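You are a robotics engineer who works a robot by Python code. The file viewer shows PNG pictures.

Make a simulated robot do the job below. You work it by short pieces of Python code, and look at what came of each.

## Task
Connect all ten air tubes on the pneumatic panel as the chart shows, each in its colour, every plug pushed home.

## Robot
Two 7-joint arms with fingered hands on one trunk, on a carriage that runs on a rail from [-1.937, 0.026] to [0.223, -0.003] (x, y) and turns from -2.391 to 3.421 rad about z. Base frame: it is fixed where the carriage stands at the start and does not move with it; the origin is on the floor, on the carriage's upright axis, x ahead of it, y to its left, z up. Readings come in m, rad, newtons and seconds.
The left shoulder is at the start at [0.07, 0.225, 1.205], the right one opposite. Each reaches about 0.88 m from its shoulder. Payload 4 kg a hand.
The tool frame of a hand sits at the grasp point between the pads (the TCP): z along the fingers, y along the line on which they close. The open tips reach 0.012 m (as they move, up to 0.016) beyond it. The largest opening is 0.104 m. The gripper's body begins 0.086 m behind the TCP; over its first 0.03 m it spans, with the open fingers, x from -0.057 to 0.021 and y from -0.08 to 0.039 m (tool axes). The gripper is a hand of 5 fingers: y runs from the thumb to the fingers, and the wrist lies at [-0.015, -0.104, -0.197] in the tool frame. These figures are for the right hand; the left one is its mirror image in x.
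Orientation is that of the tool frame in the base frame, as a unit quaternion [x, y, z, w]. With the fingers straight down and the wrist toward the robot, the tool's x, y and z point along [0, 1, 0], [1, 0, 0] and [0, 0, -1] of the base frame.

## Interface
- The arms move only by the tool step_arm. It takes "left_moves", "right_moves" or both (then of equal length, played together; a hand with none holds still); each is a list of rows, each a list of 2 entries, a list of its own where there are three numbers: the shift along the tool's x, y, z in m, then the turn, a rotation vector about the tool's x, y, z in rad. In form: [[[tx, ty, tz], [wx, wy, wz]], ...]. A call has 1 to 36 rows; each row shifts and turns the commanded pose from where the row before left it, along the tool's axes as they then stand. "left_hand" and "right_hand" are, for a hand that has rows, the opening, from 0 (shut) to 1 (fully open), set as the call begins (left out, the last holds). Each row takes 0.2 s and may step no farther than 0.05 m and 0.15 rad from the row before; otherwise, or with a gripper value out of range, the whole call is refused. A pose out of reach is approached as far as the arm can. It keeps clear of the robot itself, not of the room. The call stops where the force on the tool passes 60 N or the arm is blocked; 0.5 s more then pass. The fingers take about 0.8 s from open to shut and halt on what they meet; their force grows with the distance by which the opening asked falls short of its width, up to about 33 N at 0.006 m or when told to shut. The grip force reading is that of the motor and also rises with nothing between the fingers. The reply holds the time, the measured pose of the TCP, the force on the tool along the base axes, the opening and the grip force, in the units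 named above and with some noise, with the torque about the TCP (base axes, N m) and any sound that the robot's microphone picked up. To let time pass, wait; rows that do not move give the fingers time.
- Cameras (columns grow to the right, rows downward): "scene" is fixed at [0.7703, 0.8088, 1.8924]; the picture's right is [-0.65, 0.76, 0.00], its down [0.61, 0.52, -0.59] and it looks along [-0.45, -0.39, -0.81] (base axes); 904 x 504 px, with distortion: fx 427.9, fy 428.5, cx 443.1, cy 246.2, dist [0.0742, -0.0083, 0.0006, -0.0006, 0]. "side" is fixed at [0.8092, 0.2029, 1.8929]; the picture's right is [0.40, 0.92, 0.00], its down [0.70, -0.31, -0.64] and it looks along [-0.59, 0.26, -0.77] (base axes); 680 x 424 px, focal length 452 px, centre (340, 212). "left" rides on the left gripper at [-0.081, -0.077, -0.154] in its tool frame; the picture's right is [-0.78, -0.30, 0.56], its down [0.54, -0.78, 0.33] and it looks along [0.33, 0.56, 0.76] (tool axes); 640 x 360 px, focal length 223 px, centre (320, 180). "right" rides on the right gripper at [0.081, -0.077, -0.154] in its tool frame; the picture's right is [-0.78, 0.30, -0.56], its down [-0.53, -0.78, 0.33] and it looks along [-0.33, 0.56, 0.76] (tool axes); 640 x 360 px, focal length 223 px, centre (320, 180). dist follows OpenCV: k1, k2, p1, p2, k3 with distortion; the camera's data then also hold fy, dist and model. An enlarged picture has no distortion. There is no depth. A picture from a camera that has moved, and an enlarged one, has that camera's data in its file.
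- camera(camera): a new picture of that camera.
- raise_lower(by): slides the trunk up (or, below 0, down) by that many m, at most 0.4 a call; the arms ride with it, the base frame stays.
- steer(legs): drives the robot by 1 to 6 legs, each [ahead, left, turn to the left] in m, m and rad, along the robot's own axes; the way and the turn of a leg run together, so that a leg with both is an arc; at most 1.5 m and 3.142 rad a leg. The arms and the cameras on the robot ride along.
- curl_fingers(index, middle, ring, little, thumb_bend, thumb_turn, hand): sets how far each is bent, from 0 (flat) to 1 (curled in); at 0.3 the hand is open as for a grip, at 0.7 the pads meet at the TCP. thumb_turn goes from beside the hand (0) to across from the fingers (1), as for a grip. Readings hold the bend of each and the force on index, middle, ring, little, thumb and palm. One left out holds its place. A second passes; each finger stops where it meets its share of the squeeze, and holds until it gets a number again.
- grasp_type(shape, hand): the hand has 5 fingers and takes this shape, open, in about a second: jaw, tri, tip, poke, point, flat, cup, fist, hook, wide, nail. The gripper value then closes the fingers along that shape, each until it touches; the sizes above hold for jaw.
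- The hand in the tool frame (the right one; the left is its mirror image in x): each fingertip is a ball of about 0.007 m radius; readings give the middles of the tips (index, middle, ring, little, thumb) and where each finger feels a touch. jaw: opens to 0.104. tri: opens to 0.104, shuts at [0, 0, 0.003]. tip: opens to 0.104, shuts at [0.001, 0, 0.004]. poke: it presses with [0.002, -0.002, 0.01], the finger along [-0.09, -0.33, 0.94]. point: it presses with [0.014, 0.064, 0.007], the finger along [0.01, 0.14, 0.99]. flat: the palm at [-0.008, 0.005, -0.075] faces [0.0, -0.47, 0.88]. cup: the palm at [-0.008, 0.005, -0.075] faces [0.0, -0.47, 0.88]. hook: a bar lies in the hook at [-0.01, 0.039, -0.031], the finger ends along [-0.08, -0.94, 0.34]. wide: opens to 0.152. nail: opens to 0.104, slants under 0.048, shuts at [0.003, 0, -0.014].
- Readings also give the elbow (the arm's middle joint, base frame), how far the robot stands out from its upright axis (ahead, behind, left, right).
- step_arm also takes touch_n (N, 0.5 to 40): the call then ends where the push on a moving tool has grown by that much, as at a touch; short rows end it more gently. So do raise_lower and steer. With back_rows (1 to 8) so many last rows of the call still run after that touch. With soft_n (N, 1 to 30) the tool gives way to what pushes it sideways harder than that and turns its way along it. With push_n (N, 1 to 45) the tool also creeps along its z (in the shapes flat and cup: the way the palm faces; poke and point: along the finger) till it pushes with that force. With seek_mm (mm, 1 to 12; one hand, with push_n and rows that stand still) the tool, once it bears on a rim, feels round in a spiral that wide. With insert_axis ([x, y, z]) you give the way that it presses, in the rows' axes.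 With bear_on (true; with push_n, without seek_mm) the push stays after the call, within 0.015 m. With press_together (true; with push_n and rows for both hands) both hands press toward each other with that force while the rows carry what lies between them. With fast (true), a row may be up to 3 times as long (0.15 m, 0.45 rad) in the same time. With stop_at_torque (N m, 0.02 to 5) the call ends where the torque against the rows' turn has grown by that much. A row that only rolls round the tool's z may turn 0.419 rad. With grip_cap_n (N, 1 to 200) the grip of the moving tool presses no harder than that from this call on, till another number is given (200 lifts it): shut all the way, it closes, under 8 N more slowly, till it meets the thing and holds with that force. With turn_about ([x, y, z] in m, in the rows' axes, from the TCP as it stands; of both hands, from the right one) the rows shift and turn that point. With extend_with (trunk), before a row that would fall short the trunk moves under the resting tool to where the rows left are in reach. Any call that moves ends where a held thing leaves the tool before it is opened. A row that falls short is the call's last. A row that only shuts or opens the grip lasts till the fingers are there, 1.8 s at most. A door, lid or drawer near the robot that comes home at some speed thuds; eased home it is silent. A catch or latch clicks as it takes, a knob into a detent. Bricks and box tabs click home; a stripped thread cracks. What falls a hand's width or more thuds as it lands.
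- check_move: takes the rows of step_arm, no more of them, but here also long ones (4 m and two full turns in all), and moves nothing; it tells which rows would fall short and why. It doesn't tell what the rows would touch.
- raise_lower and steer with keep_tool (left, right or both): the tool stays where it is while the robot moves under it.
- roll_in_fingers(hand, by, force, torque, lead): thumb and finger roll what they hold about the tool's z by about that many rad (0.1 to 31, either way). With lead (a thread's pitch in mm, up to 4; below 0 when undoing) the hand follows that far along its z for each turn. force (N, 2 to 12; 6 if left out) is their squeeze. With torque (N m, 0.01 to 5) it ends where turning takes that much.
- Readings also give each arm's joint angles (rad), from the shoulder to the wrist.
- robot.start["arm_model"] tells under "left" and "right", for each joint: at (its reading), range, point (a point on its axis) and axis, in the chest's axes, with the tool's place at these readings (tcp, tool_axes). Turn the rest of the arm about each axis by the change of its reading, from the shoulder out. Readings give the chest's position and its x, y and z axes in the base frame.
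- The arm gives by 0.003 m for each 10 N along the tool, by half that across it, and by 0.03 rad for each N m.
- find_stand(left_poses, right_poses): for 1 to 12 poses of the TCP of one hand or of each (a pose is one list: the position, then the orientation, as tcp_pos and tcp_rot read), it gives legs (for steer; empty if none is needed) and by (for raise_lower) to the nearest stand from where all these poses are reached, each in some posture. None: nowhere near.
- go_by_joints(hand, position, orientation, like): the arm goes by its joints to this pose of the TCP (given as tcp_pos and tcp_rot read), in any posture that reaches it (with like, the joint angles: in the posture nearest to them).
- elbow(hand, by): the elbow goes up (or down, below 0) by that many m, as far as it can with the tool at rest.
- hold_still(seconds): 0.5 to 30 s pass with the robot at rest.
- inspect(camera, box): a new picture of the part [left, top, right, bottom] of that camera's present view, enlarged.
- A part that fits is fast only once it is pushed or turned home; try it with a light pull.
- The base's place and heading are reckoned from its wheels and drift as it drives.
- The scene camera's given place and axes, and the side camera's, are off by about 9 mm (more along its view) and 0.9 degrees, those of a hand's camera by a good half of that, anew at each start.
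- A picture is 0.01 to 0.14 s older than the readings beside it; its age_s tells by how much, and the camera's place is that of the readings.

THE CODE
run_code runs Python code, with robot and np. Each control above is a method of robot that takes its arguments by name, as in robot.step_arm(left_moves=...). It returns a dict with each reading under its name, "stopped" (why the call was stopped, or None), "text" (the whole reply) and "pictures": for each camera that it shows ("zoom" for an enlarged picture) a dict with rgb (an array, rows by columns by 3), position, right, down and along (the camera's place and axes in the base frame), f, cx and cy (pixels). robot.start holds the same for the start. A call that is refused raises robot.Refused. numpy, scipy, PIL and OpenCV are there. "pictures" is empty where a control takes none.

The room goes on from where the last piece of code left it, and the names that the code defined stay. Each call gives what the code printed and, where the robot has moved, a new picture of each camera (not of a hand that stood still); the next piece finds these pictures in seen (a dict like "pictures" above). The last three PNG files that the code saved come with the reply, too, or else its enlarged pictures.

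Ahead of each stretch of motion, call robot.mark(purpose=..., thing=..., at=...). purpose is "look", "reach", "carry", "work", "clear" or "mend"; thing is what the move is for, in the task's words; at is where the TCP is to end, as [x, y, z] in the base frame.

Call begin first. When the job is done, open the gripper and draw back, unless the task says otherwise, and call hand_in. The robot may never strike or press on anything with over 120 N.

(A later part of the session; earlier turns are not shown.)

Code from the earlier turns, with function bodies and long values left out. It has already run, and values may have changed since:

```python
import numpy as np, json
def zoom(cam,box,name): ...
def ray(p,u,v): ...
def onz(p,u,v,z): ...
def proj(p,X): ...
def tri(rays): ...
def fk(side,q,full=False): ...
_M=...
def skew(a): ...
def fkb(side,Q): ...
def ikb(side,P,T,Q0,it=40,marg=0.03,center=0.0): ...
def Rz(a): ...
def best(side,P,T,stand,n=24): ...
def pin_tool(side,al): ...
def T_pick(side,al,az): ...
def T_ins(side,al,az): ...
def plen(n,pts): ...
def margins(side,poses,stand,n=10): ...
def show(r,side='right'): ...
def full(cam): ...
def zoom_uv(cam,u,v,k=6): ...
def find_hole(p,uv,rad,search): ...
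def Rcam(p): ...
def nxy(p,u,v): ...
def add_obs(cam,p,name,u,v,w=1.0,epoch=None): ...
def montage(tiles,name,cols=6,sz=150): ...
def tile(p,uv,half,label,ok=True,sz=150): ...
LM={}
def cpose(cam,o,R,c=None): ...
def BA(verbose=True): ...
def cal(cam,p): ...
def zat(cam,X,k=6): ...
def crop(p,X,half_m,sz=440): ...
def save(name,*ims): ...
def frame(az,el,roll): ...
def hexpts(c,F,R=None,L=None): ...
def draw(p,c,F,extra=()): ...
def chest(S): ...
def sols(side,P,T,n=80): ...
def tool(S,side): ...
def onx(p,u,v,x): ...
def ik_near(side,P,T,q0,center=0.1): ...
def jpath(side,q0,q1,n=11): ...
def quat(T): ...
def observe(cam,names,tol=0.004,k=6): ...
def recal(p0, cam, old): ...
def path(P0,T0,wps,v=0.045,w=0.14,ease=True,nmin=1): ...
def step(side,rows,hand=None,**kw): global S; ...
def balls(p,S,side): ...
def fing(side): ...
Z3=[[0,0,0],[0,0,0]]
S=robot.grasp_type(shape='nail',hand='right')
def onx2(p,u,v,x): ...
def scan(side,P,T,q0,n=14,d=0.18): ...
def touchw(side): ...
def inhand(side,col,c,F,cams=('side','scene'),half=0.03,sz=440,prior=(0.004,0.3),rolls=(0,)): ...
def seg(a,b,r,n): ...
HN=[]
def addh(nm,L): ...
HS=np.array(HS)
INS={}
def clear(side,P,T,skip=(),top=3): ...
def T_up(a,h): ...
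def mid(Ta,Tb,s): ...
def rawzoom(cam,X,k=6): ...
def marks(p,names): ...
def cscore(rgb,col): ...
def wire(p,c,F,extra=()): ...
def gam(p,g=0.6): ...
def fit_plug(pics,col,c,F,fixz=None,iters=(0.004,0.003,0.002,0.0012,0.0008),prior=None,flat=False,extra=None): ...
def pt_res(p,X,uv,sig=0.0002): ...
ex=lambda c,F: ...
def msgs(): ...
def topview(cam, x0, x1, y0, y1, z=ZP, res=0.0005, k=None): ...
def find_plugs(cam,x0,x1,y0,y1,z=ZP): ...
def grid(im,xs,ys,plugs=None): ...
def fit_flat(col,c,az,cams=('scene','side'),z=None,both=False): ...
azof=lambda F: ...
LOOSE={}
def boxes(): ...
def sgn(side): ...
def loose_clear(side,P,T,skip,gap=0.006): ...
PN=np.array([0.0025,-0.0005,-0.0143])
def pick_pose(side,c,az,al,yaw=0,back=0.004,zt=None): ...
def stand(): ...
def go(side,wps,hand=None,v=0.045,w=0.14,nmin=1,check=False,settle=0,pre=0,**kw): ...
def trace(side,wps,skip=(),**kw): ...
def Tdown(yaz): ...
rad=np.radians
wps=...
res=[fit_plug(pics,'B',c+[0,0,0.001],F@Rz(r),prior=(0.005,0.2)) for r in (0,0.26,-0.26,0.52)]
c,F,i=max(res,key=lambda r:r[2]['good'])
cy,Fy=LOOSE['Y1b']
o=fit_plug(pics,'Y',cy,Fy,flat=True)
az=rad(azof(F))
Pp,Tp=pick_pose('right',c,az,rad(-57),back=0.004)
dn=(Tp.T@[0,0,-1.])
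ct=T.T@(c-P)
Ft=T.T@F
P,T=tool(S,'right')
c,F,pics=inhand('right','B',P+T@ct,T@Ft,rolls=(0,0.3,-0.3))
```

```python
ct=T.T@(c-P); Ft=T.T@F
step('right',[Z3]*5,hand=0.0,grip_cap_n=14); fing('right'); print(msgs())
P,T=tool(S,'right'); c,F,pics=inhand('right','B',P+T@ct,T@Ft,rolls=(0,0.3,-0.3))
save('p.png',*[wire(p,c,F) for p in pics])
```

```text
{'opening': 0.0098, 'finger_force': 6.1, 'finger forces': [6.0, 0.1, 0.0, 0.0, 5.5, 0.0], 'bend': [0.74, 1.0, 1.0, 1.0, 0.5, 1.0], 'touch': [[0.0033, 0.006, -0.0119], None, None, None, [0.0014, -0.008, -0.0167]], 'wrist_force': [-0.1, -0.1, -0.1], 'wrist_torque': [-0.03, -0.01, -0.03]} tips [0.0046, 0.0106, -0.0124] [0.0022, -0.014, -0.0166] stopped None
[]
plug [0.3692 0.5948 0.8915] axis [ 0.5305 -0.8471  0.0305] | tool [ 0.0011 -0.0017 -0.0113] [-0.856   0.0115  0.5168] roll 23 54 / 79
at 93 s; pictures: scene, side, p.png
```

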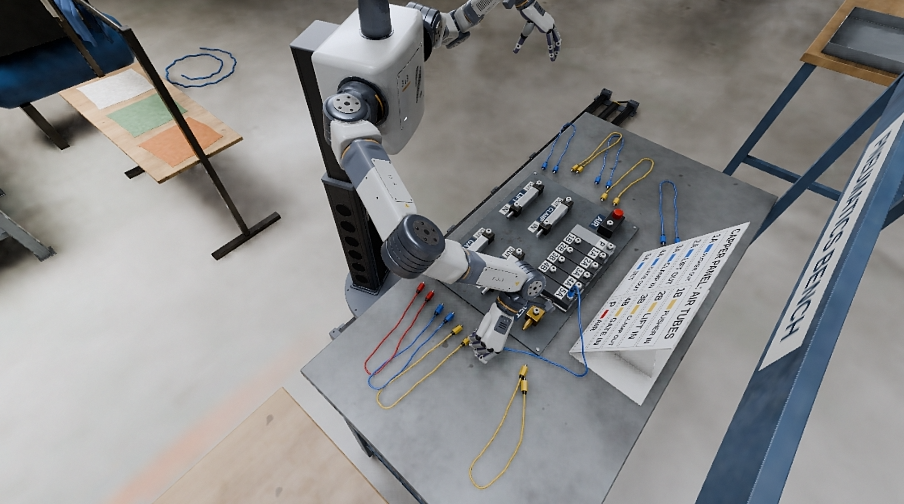

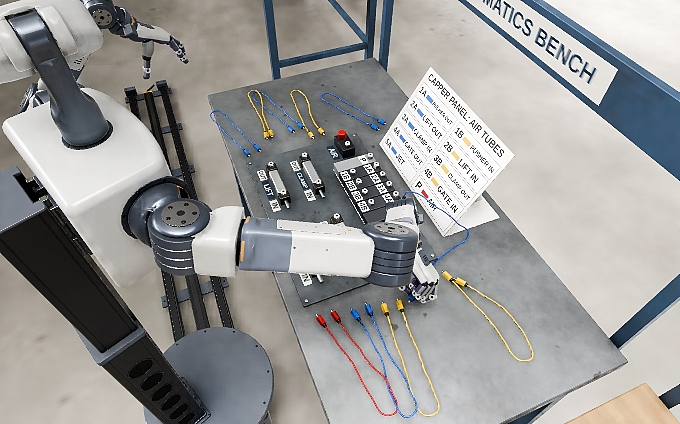

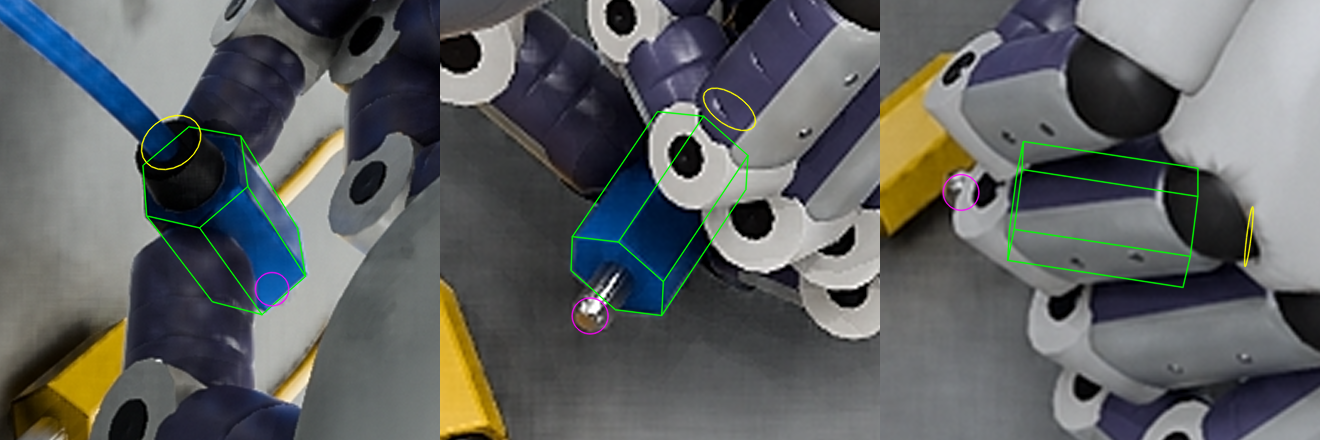

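```python
ct=T.T@(c-P); Ft=T.T@F; port=LM['JET']
for h in (160,170,180,190,200):
    Ti=T_up(Ft[:,2],rad(h)); Pi=port+[0,0,0.012]-Ti@ct; print(h,clear('right',Pi,Ti,skip=('JET',)),margins('right',[(Pi,Ti)],stand()))
Ti=T_up(Ft[:,2],rad(190)); Pi=port+[0,0,0.030]-Ti@ct
wps=[(P*0.85+Pi*0.15+[0,0,0.04],mid(T,Ti,0.2)),(P*0.15+Pi*0.85+[0,0,0.03],mid(T,Ti,0.88)),(Pi,Ti)]
m=trace('right',wps,skip=('JET',),v=0.03,w=0.13); ck=go('right',wps,v=0.03,w=0.13,check=True); print(ck)
if m>3 and ck[0][0].startswith('every'):
    go('right',wps,v=0.03,w=0.13,hand=0.0,grip_cap_n=24,settle=2); fing('right')
    P,T=tool(S,'right'); c,F,pics=inhand('right','B',P+T@ct,T@Ft,half=0.035); print('tip',(c+F[:,2]*0.022-port)*1e3)
    save('p.png',*[wire(p,c,F,[port]) for p in pics])
```

```text
160 [(1, 'lit', 'nozzle'), (11, 'ring', 'nozzle'), (13, 'ring', 'jet')] [0.2263]
170 [(2, 'lit', 'nozzle'), (12, 'ring', 'nozzle'), (14, 'ring', 'jet')] [0.8963]
180 [(4, 'lit', 'nozzle'), (12, 'ring', 'jet'), (13, 'ring', 'nozzle')] [1.0062]
190 [(5, 'lit', 'nozzle'), (10, 'ring', 'jet'), (13, 'ring', 'nozzle')] [0.7798]
200 [(9, 'lit', 'nozzle'), (9, 'ring', 'jet'), (14, 'ring', 'nozzle')] [0.591]
38:idx/table 56:idx/table 69:idx/table 75:idx/table 79:idx/table 82:idx/table 82:idx/plate 77:idx/nozzle 70:idx/nozzle 65:idx/nozzle 63:idx/nozzle 63:idx/jet 58:ring/nozzle 50:lit/nozzle 31:lit/nozzle 23:lit/nozzle
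(['every row is in reach'], 16)
go 18 rows; stopped None err mm [-1.6  1.1 -2.1] deg [-0.3 -0.2 -0.1] F [-0.4, -0.7, -0.5] open 0.0079 q [ 0.51  1.06 -0.91  1.42  2.46 -0.36 -0.22] []
{'opening': 0.0079, 'finger_force': 10.5, 'finger forces': [9.9, 0.0, 0.0, 0.0, 9.9, 0.0], 'bend': [0.75, 1.0, 1.0, 1.0, 0.5, 1.0], 'touch': [[0.0038, 0.0055, -0.0131], None, None, None, [0.0043, -0.0091, -0.0147]], 'wrist_force': [-0.4, -0.7, -0.5], 'wrist_torque': [0.02, 0.02, -0.01]} tips [0.0038, 0.0093, -0.014] [0.004, -0.0138, -0.0155] stopped None
plug [0.199  0.6588 0.9372] axis [ 0.1303 -0.0651 -0.9893] | tool [-0.0009 -0.002  -0.01  ] [-0.9078 -0.0689  0.4138] roll 22 61 / 110
tip [ 1.2721 -0.5845  3.8915]
at 97 s; pictures: scene, right, side, p.png
```

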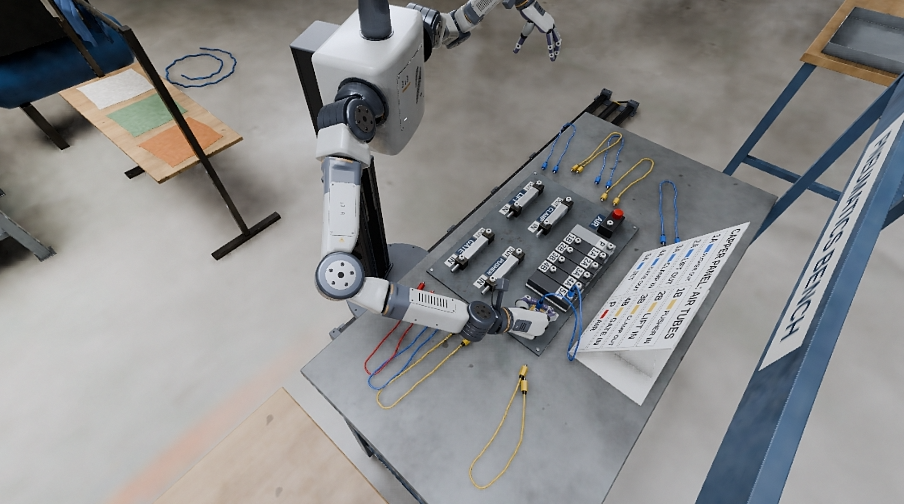

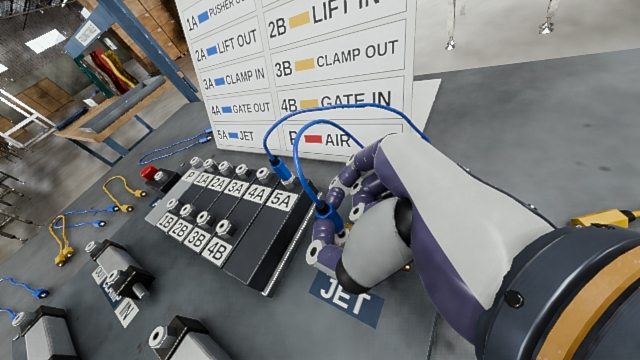

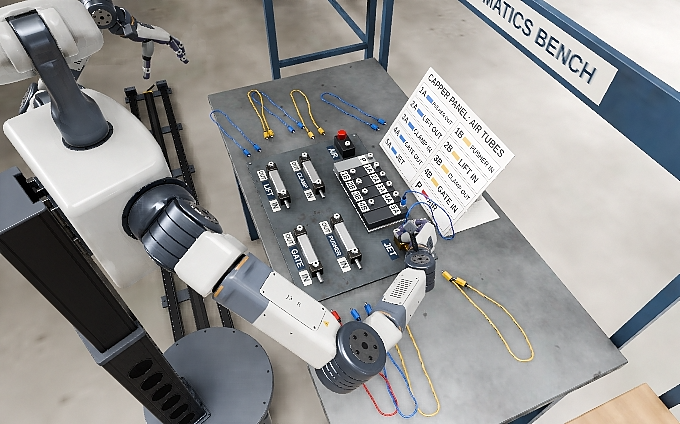

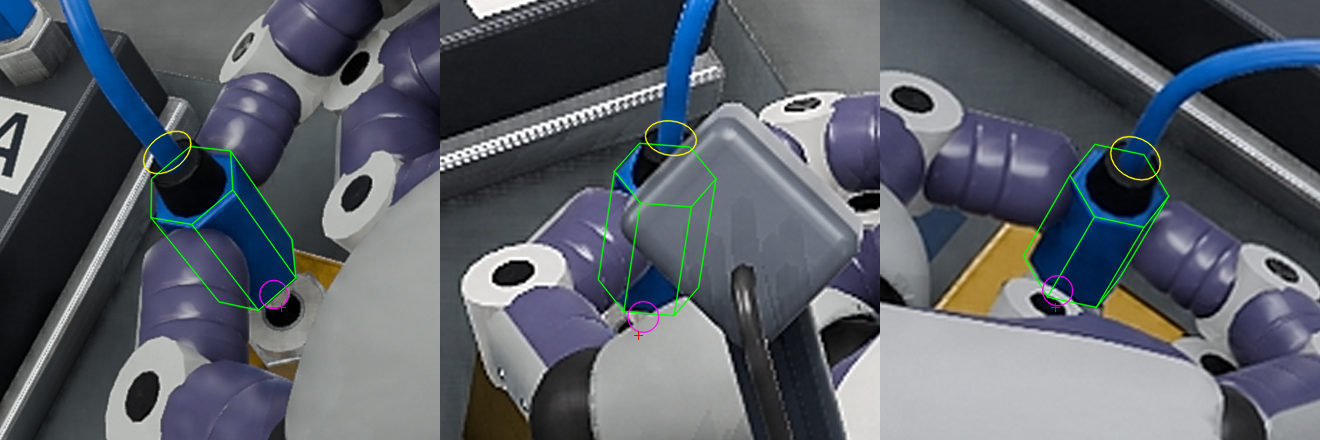

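```python
def look_in(side,col,port,c,F,seated=True,half=0.03,cams=('side','scene')):
    pics=[crop(zat(side,c,3.5),c,half,440)]+[crop(zat(k,c),c,half,440) for k in cams]
    ex=(lambda c,F:((c+F[:,2]*(c[2]-port[2]+0.001)-port)[:2]/0.0004)) if seated else None
    c,F,i=fit_plug(pics,col,c,F,prior=(0.003,0.15),extra=ex); P,T=tool(S,side)
    print('centre',np.round((c-port)*1e3,1),'tip',np.round((c+F[:,2]*0.022-port)*1e3,1),'axis',np.round(F[:,2],3),'tool',np.round(T.T@(c-P),4),np.round(T.T@F[:,2],2),i)
    save('p.png',*[wire(gam(p,0.8),c,F,[port]) for p in pics]); return c,F
P,T=tool(S,'right'); ct=T.T@(c-P); Ft=T.T@F; tipt=ct+Ft[:,2]*0.022
Tv=T_up(Ft[:,2],rad(196)); print(clear('right',port+[0,0,-0.010]-Tv@tipt,Tv,skip=('JET',)))
robot.mark(purpose='work',thing='push blue plug into port JET',at=(port+[0,0,-0.010]-Tv@tipt).round(3).tolist())
go('right',[(port+[0,0,0.002]-Tv@tipt,Tv)],v=0.004,w=0.05,settle=1)
P,T=tool(S,'right'); c,F=look_in('right','B',port,P+T@ct,T@Ft,seated=False)
```

```text
[(6, 'lit', 'nozzle'), (9, 'ring', 'jet'), (13, 'ring', 'nozzle')]
go 7 rows; stopped None err mm [-0.2 -2.3  0.7] deg [0.  0.4 0.3] F [-0.3, -0.5, -0.3] open 0.008 q [ 0.38  0.87 -0.59  1.2   2.47 -0.72 -0.46] []
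centre [ 0.1 -0.6 25.3] tip [-0.6 -0.4  3.3] axis [-0.033  0.006 -0.999] tool [-0.0007 -0.0005 -0.011 ] [-0.9  -0.06  0.44] {'n': 131, 'good': 81}
at 99 s; pictures: scene, right, side, p.png
```

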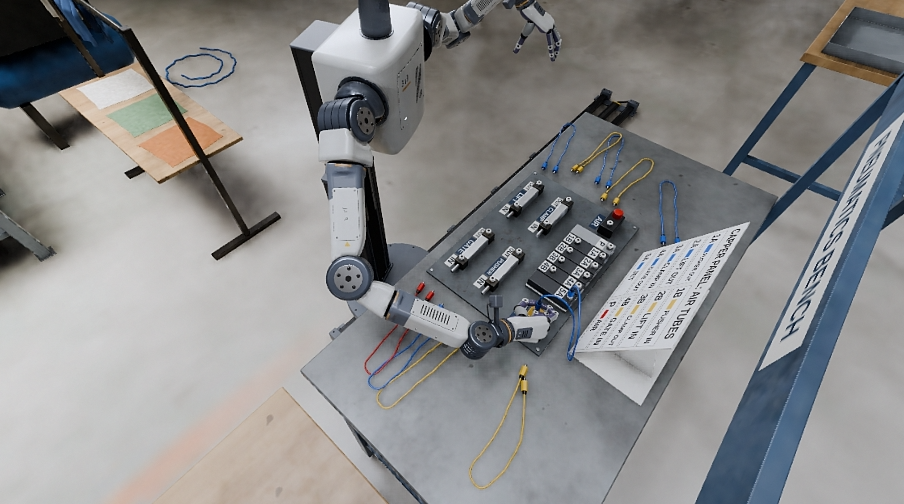

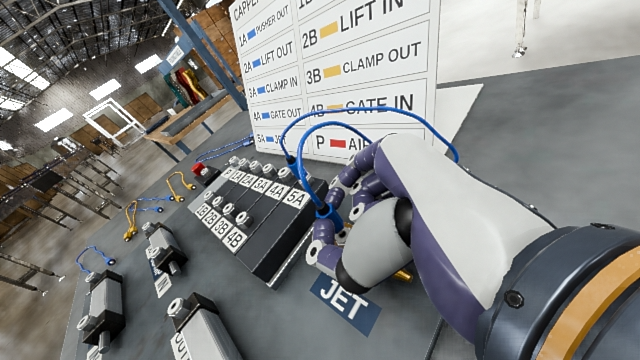

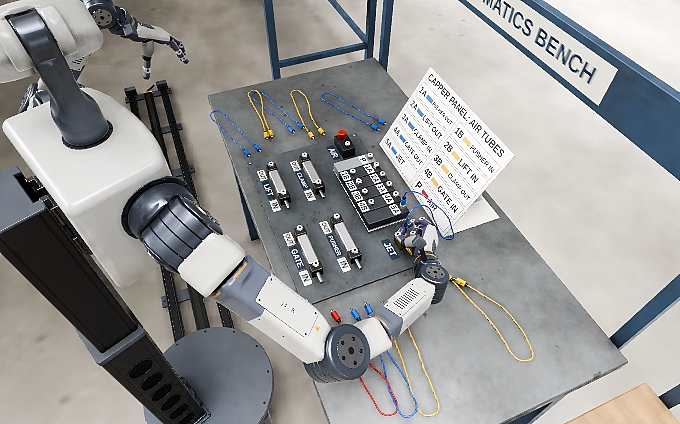

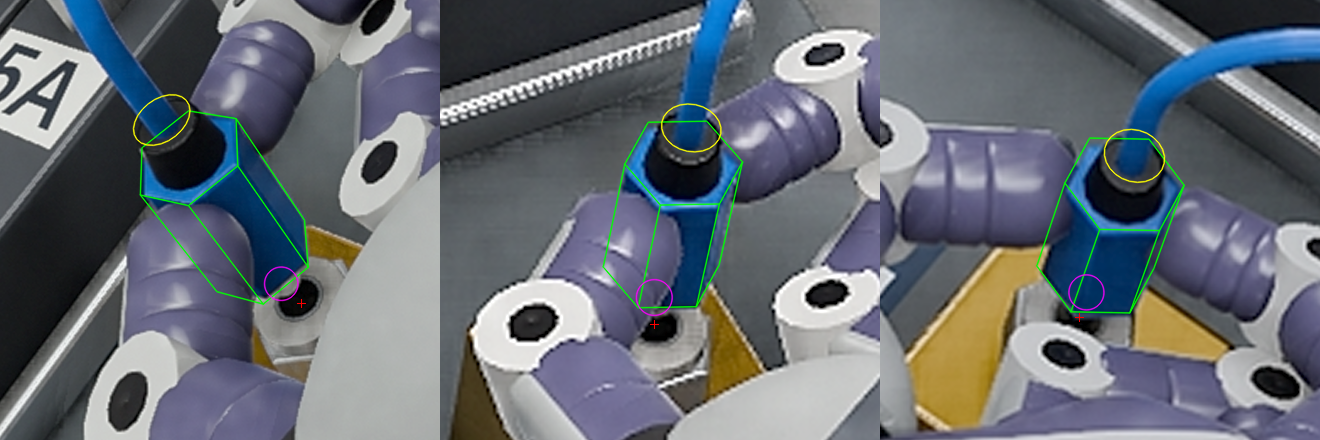

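```python
P,T=tool(S,'right'); ct=T.T@(c-P); Ft=T.T@F; dn=T.T@[0,0,-1.]
go('right',[(P+[0.0003,0.0009,-0.002],T),(P+[0.0002,0.0009,-0.012],T)],v=0.003,touch_n=5,hand=0.0,grip_cap_n=32); fing('right')
P,T=tool(S,'right'); c,F=look_in('right','B',port,P+T@ct,T@Ft)
```

```text
go 6 rows; stopped stopped in row 6 (right hand): the force on the tool changed by as much as was asked; the commanded pose now lies on the row's line, as far along as the tool got err mm [2.7 0.7 5.1] deg [ 0.1 -0.  -0.1] F [2.0, -2.0, 0.6] open 0.0072 q [ 0.38  0.86 -0.58  1.17  2.46 -0.74 -0.47] ["stopped in row 6 (right hand): the force on the tool changed by as much as was asked; the commanded pose now lies on the row's line, as far along as the tool got"]
{'opening': 0.0072, 'finger_force': 32.0, 'finger forces': [26.7, 0.0, 0.0, 0.1, 28.9, 0.1], 'bend': [0.75, 1.0, 1.0, 1.0, 0.5, 1.0], 'touch': [[0.003, 0.0045, -0.0108], None, None, None, [0.002, -0.0074, -0.011]], 'wrist_force': [2.0, -2.0, 0.6], 'wrist_torque': [-0.03, -0.01, 0.0]} tips [0.0032, 0.0096, -0.0142] [0.0043, -0.0132, -0.0148] stopped stopped in row 6 (right hand): the force on the tool changed by as much as was asked; the commanded pose now lies on the row's line, as far along as the tool got
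centre [ 1.2 -0.2 18.7] tip [ 0.2 -0.  -3.2] axis [-0.044  0.007 -0.999] tool [ 0.0005 -0.001  -0.0092] [-0.89 -0.05  0.45] {'n': 114, 'good': 50}
at 100 s; pictures: scene, right, side, p.png
```

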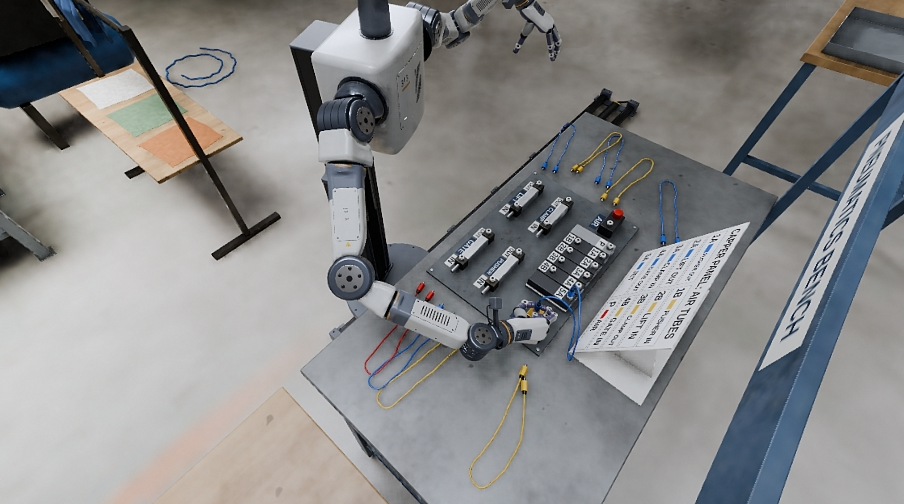

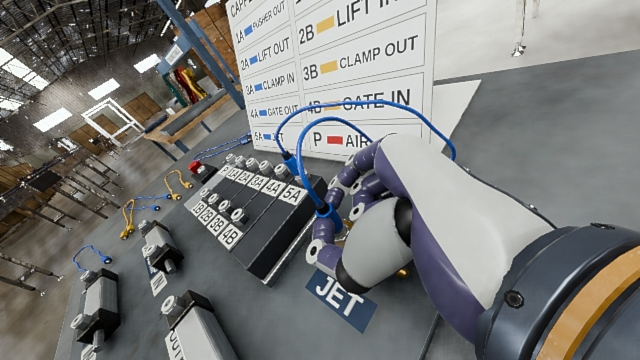

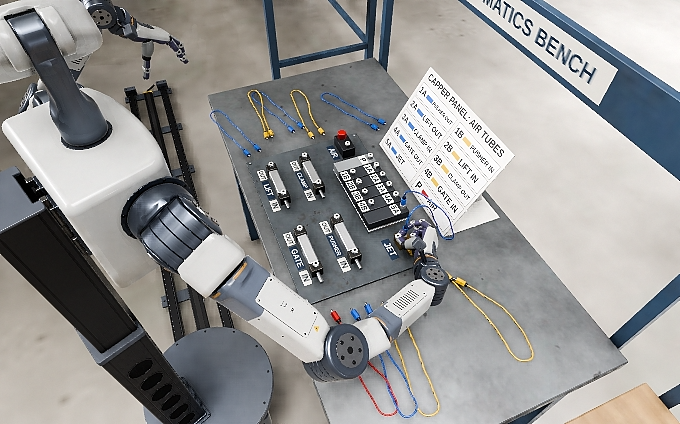

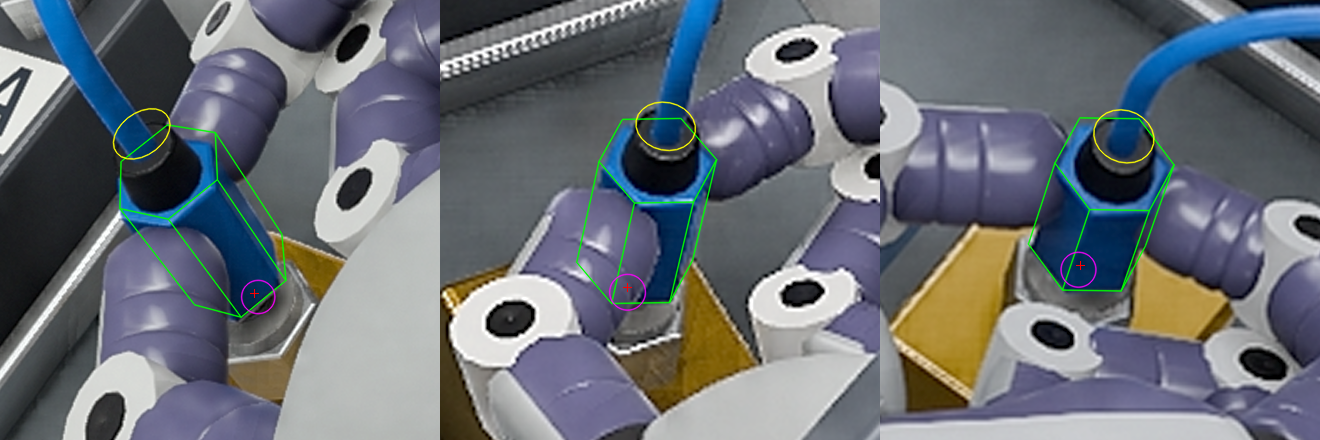

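```python
P,T=tool(S,'right'); ct=T.T@(c-P); Ft=T.T@F; dn=T.T@[0,0,-1.]; P0=P.copy()
step('right',[[(T.T@[0,-0.0004,0]).tolist(),[0,0,0]]]*2+[Z3]*7,push_n=22,insert_axis=dn.tolist()); fing('right'); print(S.get('right_mean force'),msgs(),np.array(S['right_tcp_pos'])-P0)
P,T=tool(S,'right'); c,F=look_in('right','B',port,port+[0,0,0.014],T@Ft)
```

```text
{'opening': 0.0071, 'finger_force': 31.8, 'finger forces': [28.7, 0.0, 0.0, 0.0, 31.3, 0.0], 'bend': [0.75, 1.0, 1.0, 1.0, 0.5, 1.0], 'touch': [[0.0031, 0.0048, -0.0101], None, None, None, [0.0047, -0.0083, -0.011]], 'wrist_force': [1.8, -0.8, 19.9], 'wrist_torque': [0.09, -0.22, -0.03]} tips [0.0033, 0.0102, -0.0137] [0.0074, -0.0129, -0.0152] stopped None
[1.74, -1.59, 15.76] ['heard: snap'] [-0.0022  0.0007 -0.008 ]
centre [-0.2  0.  12.8] tip [ 1.   0.2 -9.2] axis [ 0.056  0.008 -0.998] tool [ 0.0022 -0.0015 -0.0106] [-0.93 -0.09  0.35] {'n': 111, 'good': 39}
at 102 s; pictures: scene, right, side, p.png
```

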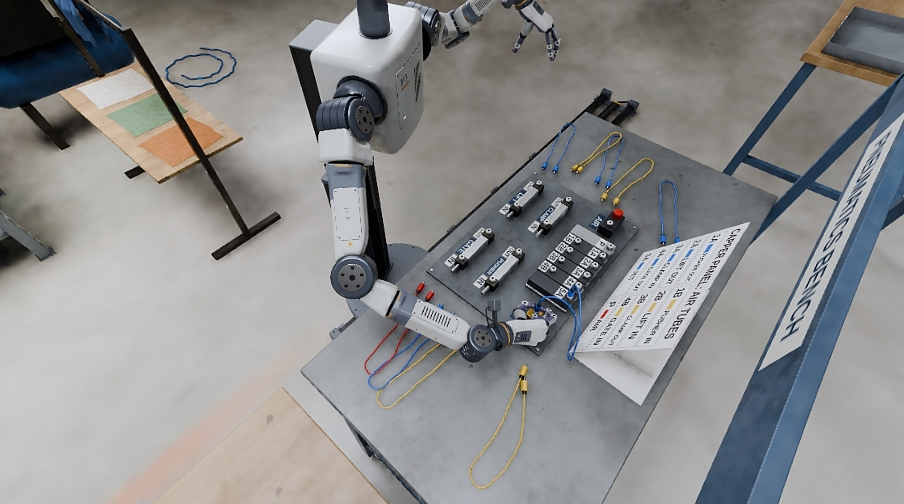

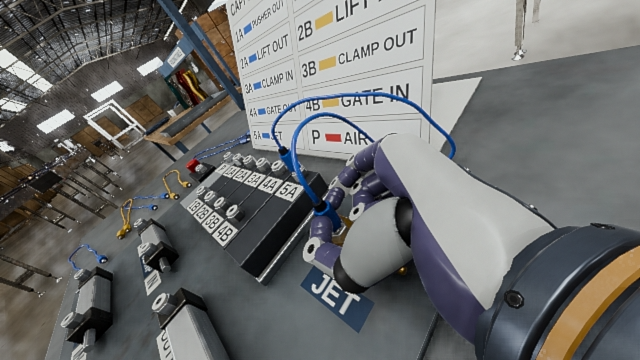

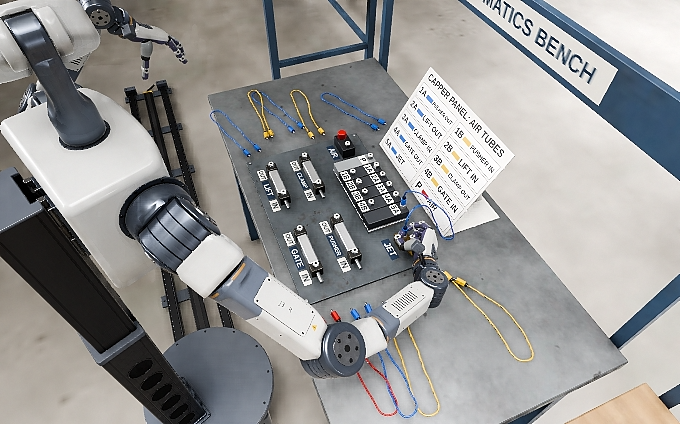

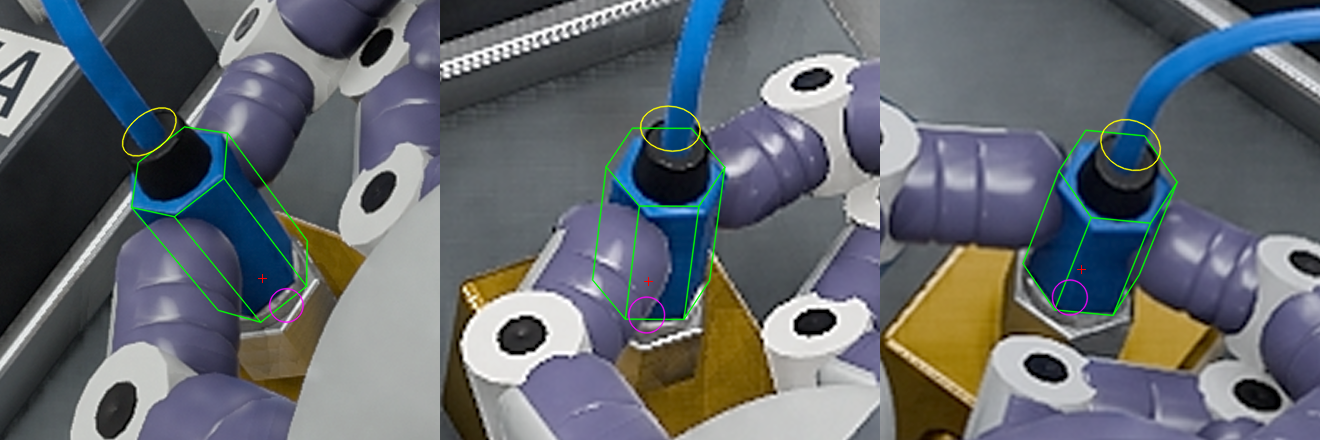

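```python
def pull(side,target=-4.0):
    P,T=tool(S,side); up=T.T@[0,0,1.]; f0=S[side+'_wrist_force'][2]
    step(side,[[(up*0.003).tolist(),[0,0,0]]]*int(np.ceil((f0-target)/1.5/3)),touch_n=float(np.clip(f0-target,1,40))); print('pull',S[side+'_wrist_force'],msgs(),np.round((np.array(S[side+'_tcp_pos'])-P)*1e3,1))
robot.mark(purpose='work',thing='light pull on blue plug in JET',at=(np.array(S['right_tcp_pos'])+[0,0,0.003]).round(3).tolist())
pull('right'); c,F=look_in('right','B',port,port+[0,0,0.012],F); INS['JET']='B'; LOOSE.pop('B2a')
found,im,xs,ys=find_plugs('scene',-0.66,-0.2,0.28,0.90)
for f in found: print(f)
save('q.png',grid(im,xs,ys))
```

```text
pull [2.1, -1.4, -7.6] [] [ 1.9 -0.1  1.6]
centre [-0.1  0.  12.8] tip [ 0.2  0.2 -9.2] axis [ 0.017  0.005 -1.   ] tool [ 0.0013 -0.0011 -0.0084] [-0.92 -0.07  0.4 ] {'n': 137, 'good': 58}
('B', array([-0.3051,  0.8388,  0.865 ]), 1075)
('B', array([-0.284,  0.805,  0.865]), 1866)
('B', array([-0.244 ,  0.6239,  0.865 ]), 1328)
('B', array([-0.3938,  0.5707,  0.865 ]), 1828)
('B', array([-0.3869,  0.5335,  0.865 ]), 1807)
('B', array([-0.3402,  0.3968,  0.865 ]), 1836)
('B', array([-0.33  ,  0.3583,  0.865 ]), 1861)
('B', array([-0.5818,  0.3048,  0.865 ]), 913)
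('Y', array([-0.3357,  0.6269,  0.865 ]), 1841)
('Y', array([-0.3305,  0.5878,  0.865 ]), 1974)
('Y', array([-0.3904,  0.4549,  0.865 ]), 4315)
('R', array([-0.2865,  0.6562,  0.865 ]), 5160)
at 104 s; pictures: scene, left, side, p.png, q.png
```

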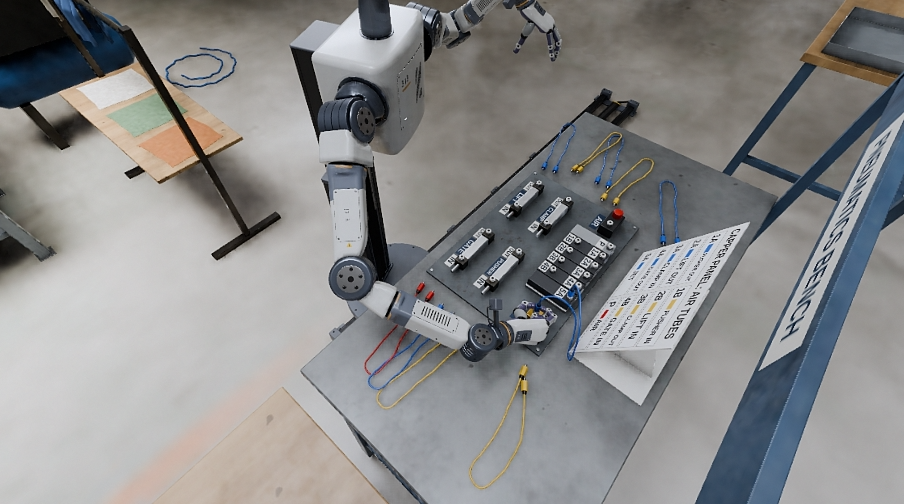

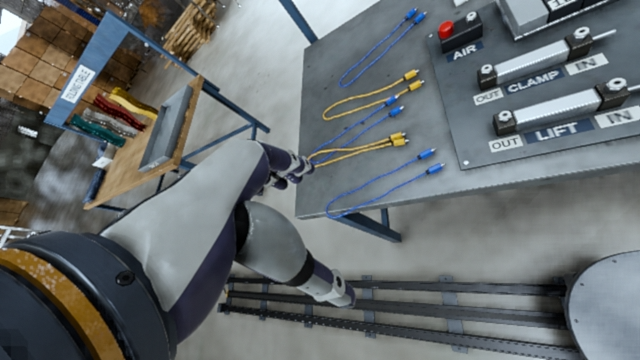

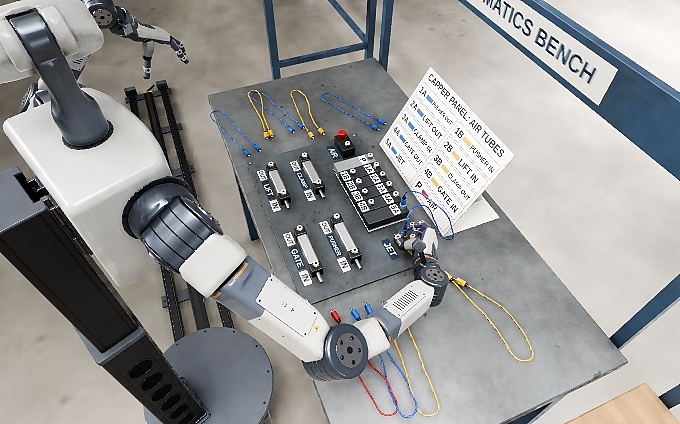

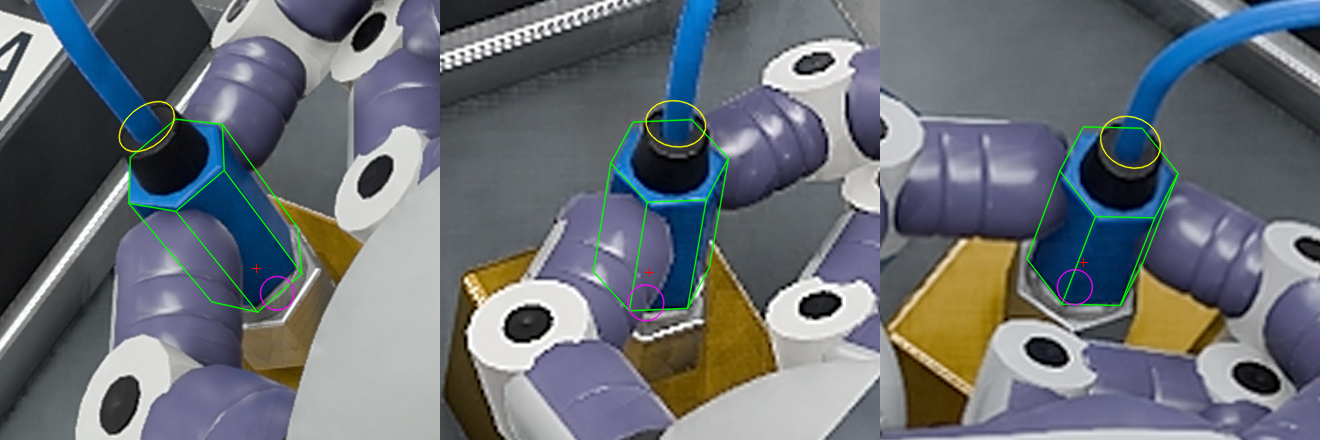

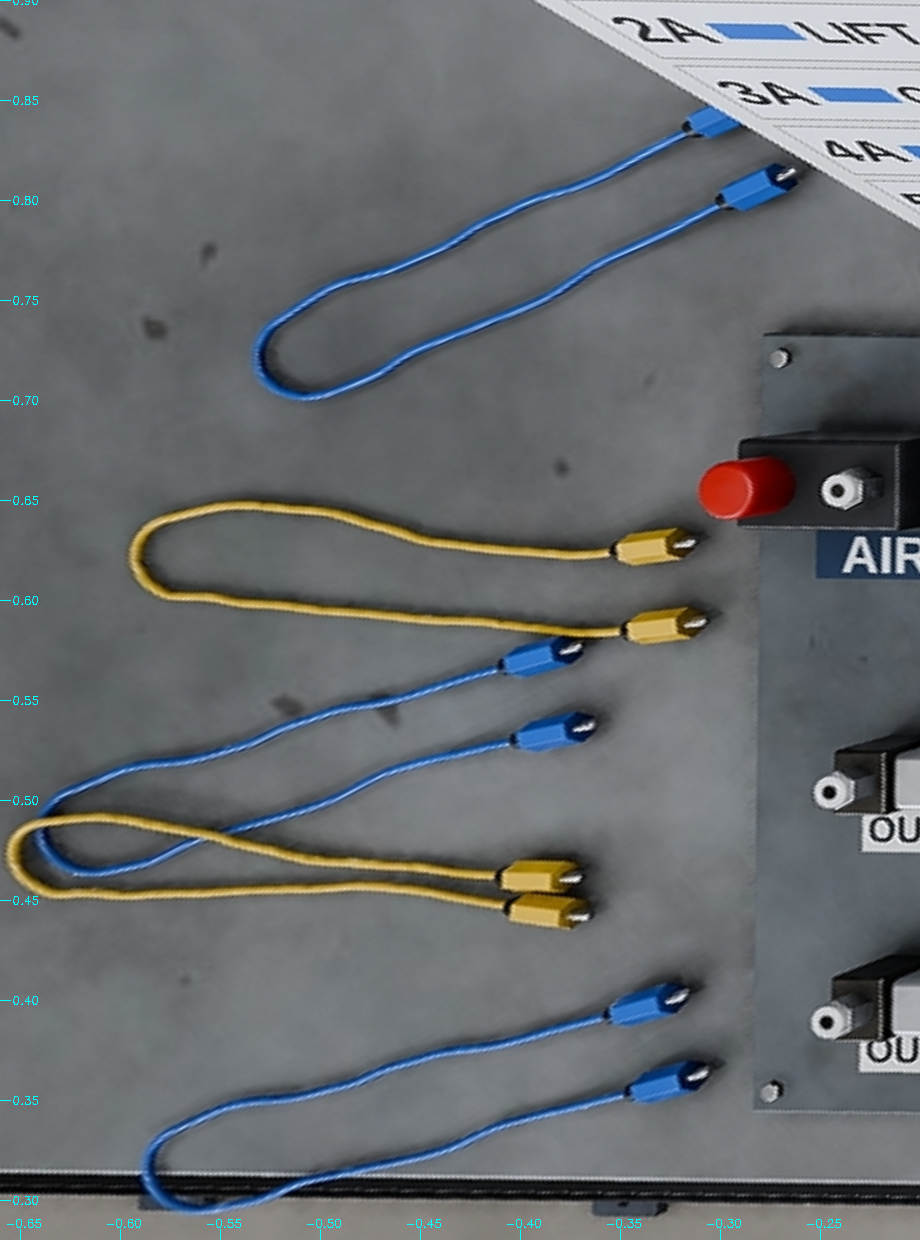

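```python
HS[np.array(HN)=='cam',3]=[0.021,.007,.007,.007,.007]
def ins_pose(side,port,al,h,up=0.015):
    T=T_ins(side,rad(al),rad(h)); return LM[port]+[0,0,up]-T@(PN*sgn(side)),T
saved=dict(INS)
plan=[('right','A4','GO'),('left','A3','CI'),('left','A2','LO'),('left','A1','PO'),('right','P','AIR'),('right','B4','GI'),('left','B3','CO'),('left','B2','LI'),('right','B1','PI')]
for side,a,b in plan:
    st=stand() if side=='right' else (-0.09,1.25,1.303)
    hs=list(range(25,160,10)); mg=margins(side,[ins_pose(side,a,67,h) for h in hs],st)
    print(side,a,' '.join('%d:%d%s'%(h,clear(side,*ins_pose(side,a,67,h),skip=(a,))[0][0],'' if m>0.1 else 'x') for h,m in zip(hs,mg))); INS[a]='B'
    hs=list(range(110,240,15)) if side=='right' else list(range(70,-60,-15)); mg=margins(side,[ins_pose(side,b,-60,h) for h in hs],st)
    print('      ',b,' '.join('%d:%d%s'%(h,clear(side,*ins_pose(side,b,-60,h),skip=(b,))[0][0],'' if m>0.1 else 'x') for h,m in zip(hs,mg))); INS[b]='B'
INS.clear(); INS.update(saved)
```

```text
right A4 25:7x 35:10x 45:14x 55:4x 65:-15x 75:-4 85:-8 95:-12 105:-12 115:-17 125:-13 135:-12 145:-11 155:-4
       GO 110:0x 125:0x 140:-8x 155:-8x 170:-8x 185:-6x 200:-5 215:3 230:8
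left A3 25:7x 35:-6 45:-1 55:-9 65:-13 75:-5 85:-7 95:-10 105:-15 115:-8 125:-8x 135:-12 145:-6 155:-9x
       CI 70:1x 55:0 40:-6 25:-8x 10:-8x -5:-6 -20:-4 -35:-4 -50:-5
left A2 25:7 35:-10 45:-9 55:7 65:1 75:-5 85:-7 95:-12 105:-16 115:-9 125:-6x 135:-6x 145:-6 155:-9
       LO 70:9x 55:9x 40:9x 25:12 10:14 -5:11 -20:9 -35:10 -50:9
left A1 25:7 35:-18 45:-16 55:7 65:1 75:-5 85:-7 95:-10 105:-16 115:-24 125:-6x 135:-6x 145:-6x 155:-9x
       PO 70:-22x 55:-4 40:9 25:12 10:14 -5:11 -20:-8 -35:-10 -50:-5
right P 25:12x 35:-6x 45:-4x 55:-4x 65:-4 75:-25 85:-8 95:-12 105:-12 115:-17 125:-18 135:-13 145:-13 155:-16x
       AIR 110:0x 125:0x 140:0x 155:-1x 170:0 185:-13 200:-13 215:-26x 230:-15x
right B4 25:10x 35:16x 45:14x 55:9x 65:2x 75:4x 85:6 95:6 105:3 115:-10 125:6 135:16 145:16 155:15
       GI 110:9x 125:10x 140:7x 155:3 170:4 185:6 200:8 215:9 230:8
left B3 25:-2 35:11 45:10 55:-4 65:-4 75:-5 85:-7 95:-10 105:-16x 115:-9x 125:-6x 135:-6x 145:-6x 155:-9x
       CO 70:-22x 55:-4 40:9x 25:12x 10:14 -5:11 -20:9 -35:10 -50:9
left B2 25:-3 35:14 45:13 55:-12 65:-4 75:-5 85:-7 95:-10 105:-16x 115:-9x 125:-6x 135:-6x 145:-6x 155:-9x
       LI 70:1x 55:0x 40:-7x 25:-8x 10:-8x -5:-6 -20:-19 -35:-10 -50:7
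right B1 25:8x 35:16x 45:8x 55:2x 65:1x 75:-1x 85:-8x 95:-12 105:-12 115:-18 125:-13 135:-12 145:-13 155:-13
       PI 110:-22x 125:-4 140:7x 155:3x 170:4 185:6 200:8 215:9 230:8
at 104 s; pictures: none, as the robot has not moved
```

```python
SEED={'right':np.array([[1.0,0.9,-1.4,1.4,0,0.3,0],[1.2,0.7,-1.9,1.4,0,-0.8,0.7],[0.7,1.3,-1.4,1.5,0.2,0.2,2.1],[1.4,0.8,-2.05,1.4,1.2,-1.6,1.9],[0.5,1.0,-0.9,1.4,2.0,-0.5,0],[0.5,0.8,-0.8,1.4,-0.9,0.5,0.3],[1.3,1.2,-2.1,1.5,1.5,0.5,-1],[0.2,1.2,-0.6,2,-1,0.6,1.5],[1.3,0.5,-1.5,1.0,0,-0.8,0],[0.8,1.5,-1.6,2.0,1,0.6,0.6]])}
SEED['left']=SEED['right'].copy()
def margins(side,poses,stand,ret=False):
    C=np.array([stand[0],0,stand[2]]); Rc=Rz(stand[1]); m=_M[side]; Q0=SEED[side]; n=len(Q0)
    P=np.repeat(np.array([Rc.T@(p-C) for p,T in poses]),n,0); T=np.repeat(np.array([Rc.T@T for p,T in poses]),n,0)
    Q,err,pts=ikb(side,P,T,np.tile(Q0,(len(poses),1)),center=0.1,it=30)
    el=pts[:,3]@Rc.T+C; mg=np.minimum(Q-m['rg'][:,0],m['rg'][:,1]-Q).min(1)
    ok=(err<0.002)&(el[:,2]>1.06)&((np.abs(pts[:,3,1])>0.2)|(pts[:,3,0]>0.28)); M=np.where(ok,mg,-1).reshape(-1,n)
    return (M.max(1),Q.reshape(-1,n,7)[np.arange(len(M)),M.argmax(1)]) if ret else M.max(1)
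print(margins('right',[ins_pose('right','A4',67,h) for h in (35,45,55,65)],stand(),True))
for k,(col,xy,az) in dict(B3a=('B',(-0.33,0.358),17),B3b=('B',(-0.339,0.397),17),Y3a=('Y',(-0.388,0.444),352),Y3b=('Y',(-0.392,0.462),358),B4a=('B',(-0.386,0.533),14),B4b=('B',(-0.393,0.571),17),Y4a=('Y',(-0.33,0.588),3),Y4b=('Y',(-0.335,0.627),7),B5a=('B',(-0.283,0.805),24),B5b=('B',(-0.299,0.843),22),R1=('R',(0.328,0.364),193),R2=('R',(0.331,0.401),188)).items():
    c_,F_,i,_=fit_flat(col,xy,np.radians(az),cams=('scene','side') if k[0]!='R' else ('scene',)); LOOSE[k]=(c_,F_); print(k,c_,round(azof(F_)),i)
def pk(side,k,al,yaw): c,F=LOOSE[k]; return pick_pose(side,c,rad(azof(F)),rad(al),rad(yaw))
posR=[pk('right','B1b',65,28),pk('right','R2',65,25),pk('right','Y1b',65,25),pk('right','Y2b',65,0),ins_pose('right','A4',67,45),ins_pose('right','P',67,45),ins_pose('right','B4',67,135),ins_pose('right','B1',67,40),ins_pose('right','GO',-58,220),ins_pose('right','GI',-58,200)]
posL=[pk('left','B3b',65,-25),pk('left','B4b',65,-25),pk('left','B5b',65,-25),pk('left','Y4b',65,-25),ins_pose('left','A3',67,45),ins_pose('left','A1',67,55),ins_pose('left','B2',67,40),ins_pose('left','LO',-58,0),ins_pose('left','PO',-58,10)]
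for st in [(0.123,1.932,1.303),(0.05,1.57,1.303),(-0.03,1.57,1.303),(0.1,1.3,1.303),(-0.03,1.3,1.303),(-0.1,1.2,1.303),(-0.15,1.3,1.303)]:
    print(st,np.round(margins('right',posR,st),1),np.round(margins('left',posL,st),1))
save('p.png',np.zeros((8,8,3),np.uint8))
```

```text
(array([0.5495, 0.6934, 0.8218, 0.9811]), array([[ 0.8243,  0.2616, -1.2048,  1.2083, -0.408 , -1.4576,  0.3616],
       [ 0.769 ,  0.3544, -1.175 ,  1.3411, -0.4348, -1.3137,  0.2903],
       [ 0.8253,  0.4761, -1.3092,  1.4405, -0.3673, -1.1853,  0.33  ],
       [ 0.89  ,  0.5804, -1.4306,  1.5078, -0.345 , -1.026 ,  0.3785]]))
B3a [-0.3259  0.3594  0.865 ] 15 {'n': 132, 'good': 68}
B3b [-0.3362  0.398   0.865 ] 15 {'n': 135, 'good': 73}
Y3a [-0.3855  0.4453  0.865 ] 352 {'n': 123, 'good': 74}
Y3b [-0.3897  0.4627  0.865 ] 359 {'n': 129, 'good': 58}
B4a [-0.3824  0.5344  0.865 ] 11 {'n': 133, 'good': 68}
B4b [-0.3892  0.572   0.865 ] 15 {'n': 133, 'good': 61}
Y4a [-0.327   0.5877  0.865 ] 7 {'n': 131, 'good': 49}
Y4b [-0.3323  0.6271  0.865 ] 7 {'n': 133, 'good': 65}
B5a [-0.2805  0.8067  0.865 ] 24 {'n': 139, 'good': 58}
B5b [-0.2976  0.8434  0.865 ] 28 {'n': 109, 'good': 49}
R1 [0.3283 0.3639 0.865 ] 193 {'n': 64, 'good': 62}
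R2 [0.3316 0.4014 0.865 ] 190 {'n': 64, 'good': 61}
(0.123, 1.932, 1.303) [0.7 0.5 0.8 0.3 0.7 0.1 1.1 0.4 0.6 0.4] [ 1.1 -1.  -1.  -1.  -1.  -1.  -1.   0.9  0.8]
(0.05, 1.57, 1.303) [ 1.   0.8  1.1 -1.   0.5 -1.   0.9  0.1  0.8  0.7] [ 0.8  1.  -1.   0.7  0.4  0.7  0.9  0.6  0.7]
(-0.03, 1.57, 1.303) [ 0.9  0.9  1.  -1.   0.7  0.2  1.   0.4  0.8  0.8] [ 0.6  1.1 -1.   1.   0.2  0.7  0.8  0.5  0. ]
(0.1, 1.3, 1.303) [ 1.1  0.9  1.  -1.  -1.  -1.   0.3 -1.   0.7  0.8] [ 0.9  0.9 -1.   0.8  0.9  1.   1.   0.7  0.5]
(-0.03, 1.3, 1.303) [ 1.   1.   0.8 -1.   0.3 -1.   0.5  0.1  0.7  0.9] [ 0.5  0.9 -1.   0.9  0.9  1.1  1.1  0.4  0.5]
(-0.1, 1.2, 1.303) [ 0.7  0.9 -1.  -1.   0.3 -1.  -1.   0.1  0.8  0.8] [0.4 0.9 0.3 0.9 1.  1.2 1.1 0.3 0.1]
(-0.15, 1.3, 1.303) [ 0.6  1.  -1.  -1.   0.6  0.2  0.1  0.4  0.8  0.8] [ 0.4  0.9 -1.   1.1  0.7  1.   1.   0.3  0.1]
at 104 s; pictures: p.png
```

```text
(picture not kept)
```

```python
def loose_clear2(side,P,T,skip,gap=0.008): return loose_clear(side,P,T,skip,gap)
def opts(side,k,al,yaws,backs=(0.002,0.005)):
    c,F=LOOSE[k]
    for b in backs:
        print('back',b,[(y,)+loose_clear2(side,*pick_pose(side,c,rad(azof(F)),rad(al),rad(y),b),[k]) for y in yaws])
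opts('right','B1b',65,(20,25,30,35))
def hvec(T): h=np.r_[T[:2,2],0]; return h/np.linalg.norm(h)
def run(side,wps,skip=(),minc=2,**kw):
    m=trace(side,wps,skip,**{k:kw[k] for k in('v','w') if k in kw}); ck=go(side,wps,check=True,**{k:kw[k] for k in('v','w') if k in kw})
    if m<minc or not ck[0][0].startswith('every'): print('NOT RUN',m,ck); return False
    go(side,wps,**kw); return not S['stopped']
CUR={}
def approach(side,k,al,yaw,back,via=(),leave=None,opening=0.29,up=0.04,thing=None,minc=2,cams=None):
    c,F=LOOSE[k]; Pp,Tp=pick_pose(side,c,rad(azof(F)),rad(al),rad(yaw),back,zt=c[2]+0.003); P,T=tool(S,side); wps=[]
    if leave: wps.append((P-hvec(T)*leave[1]+[0,0,leave[2]],T))
    wps+=list(via)+[(Pp+[0,0,up],Tp)]; skip=(leave[0]+'*',) if leave else ()
    m=trace(side,wps,skip); ck=go(side,wps,check=True)
    if m<minc or not ck[0][0].startswith('every'): print('NOT RUN',m,ck); return False
    if leave:
        robot.mark(purpose='clear',thing='plug in port '+NAME[leave[0]],at=wps[0][0].round(3).tolist()); step(side,[Z3]*2,hand=opening)
    robot.mark(purpose='reach',thing=thing or COL[k[0]]+' air tube plug',at=Pp.round(3).tolist())
    go(side,wps,hand=opening,settle=1); CUR.update(side=side,k=k,al=al,yaw=yaw,back=back); refit(cams); return True
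def refit(cams=None):
    side,k=CUR['side'],CUR['k']; c,F=LOOSE[k]; cams=cams or (side,'scene','side')
    pics=[crop(zat(m,c,6 if m in('scene','side') else 3),c,0.04,440) for m in cams]
    res=[fit_plug(pics,k[0],c,F@Rz(r),prior=(np.array([0.006,0.006,0.0007]),0.15)) for r in (0,0.3,-0.3)]
    c2,F2,i=max(res,key=lambda r:r[2]['good']); print(k,c2,'moved',np.round((c2-c)*1e3,1),'az',round(azof(F2)),'el',round(np.degrees(F2[2,2])),i); LOOSE[k]=(c2,F2)
    save('p.png',*[wire(p,c2,F2) for p in pics])
NAME=dict(A1='1A',A2='2A',A3='3A',A4='4A',A5='5A',B1='1B',B2='2B',B3='3B',B4='4B',P='P',AIR='AIR',JET='JET',LO='LIFT OUT',LI='LIFT IN',CO='CLAMP OUT',CI='CLAMP IN',GO='GATE OUT',GI='GATE IN',PO='PUSHER OUT',PI='PUSHER IN'); COL=dict(B='blue',Y='yellow',R='red')
c,F=LOOSE['B1b']; Pp,Tp=pick_pose('right',c,rad(azof(F)),rad(65),rad(30),0.004); P,T=tool(S,'right')
approach('right','B1b',65,30,0.004,leave=('JET',0.03,0.02),via=[(np.array([0.31,0.57,0.96]),mid(T,Tp,0.7))],thing='blue air tube, plug for 4A')
```

```text
back 0.002 [(20, -10, 'ring', 'Y1a'), (25, -10, 'ring', 'Y1a'), (30, -8, 'ring', 'Y1a'), (35, -9, 'ring', 'Y1a')]
back 0.005 [(20, -8, 'ring', 'Y1a'), (25, -9, 'ring', 'Y1a'), (30, -9, 'ring', 'Y1a'), (35, -8, 'ring', 'Y1a')]
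25:lit/nozzle 49:ring/nozzle 64:ring/nozzle 76:idx/nozzle 91:idx/nozzle 96:idx/plate 82:idx/plate 55:thumb/table 41:thumb/table
go 10 rows; stopped None err mm [-1.6 -1.2  2.5] deg [ 0.4 -0.   0.1] F [0.6, -0.2, -1.0] open 0.0304 q [ 0.09  1.63 -0.95  1.92  2.88 -0.12 -1.1 ] []
B1b [0.3472 0.4839 0.8649] moved [ 0.5 -1.1 -0.1] az 177 el 0 {'n': 42, 'good': 36}
at 109 s; pictures: scene, right, side, p.png
```

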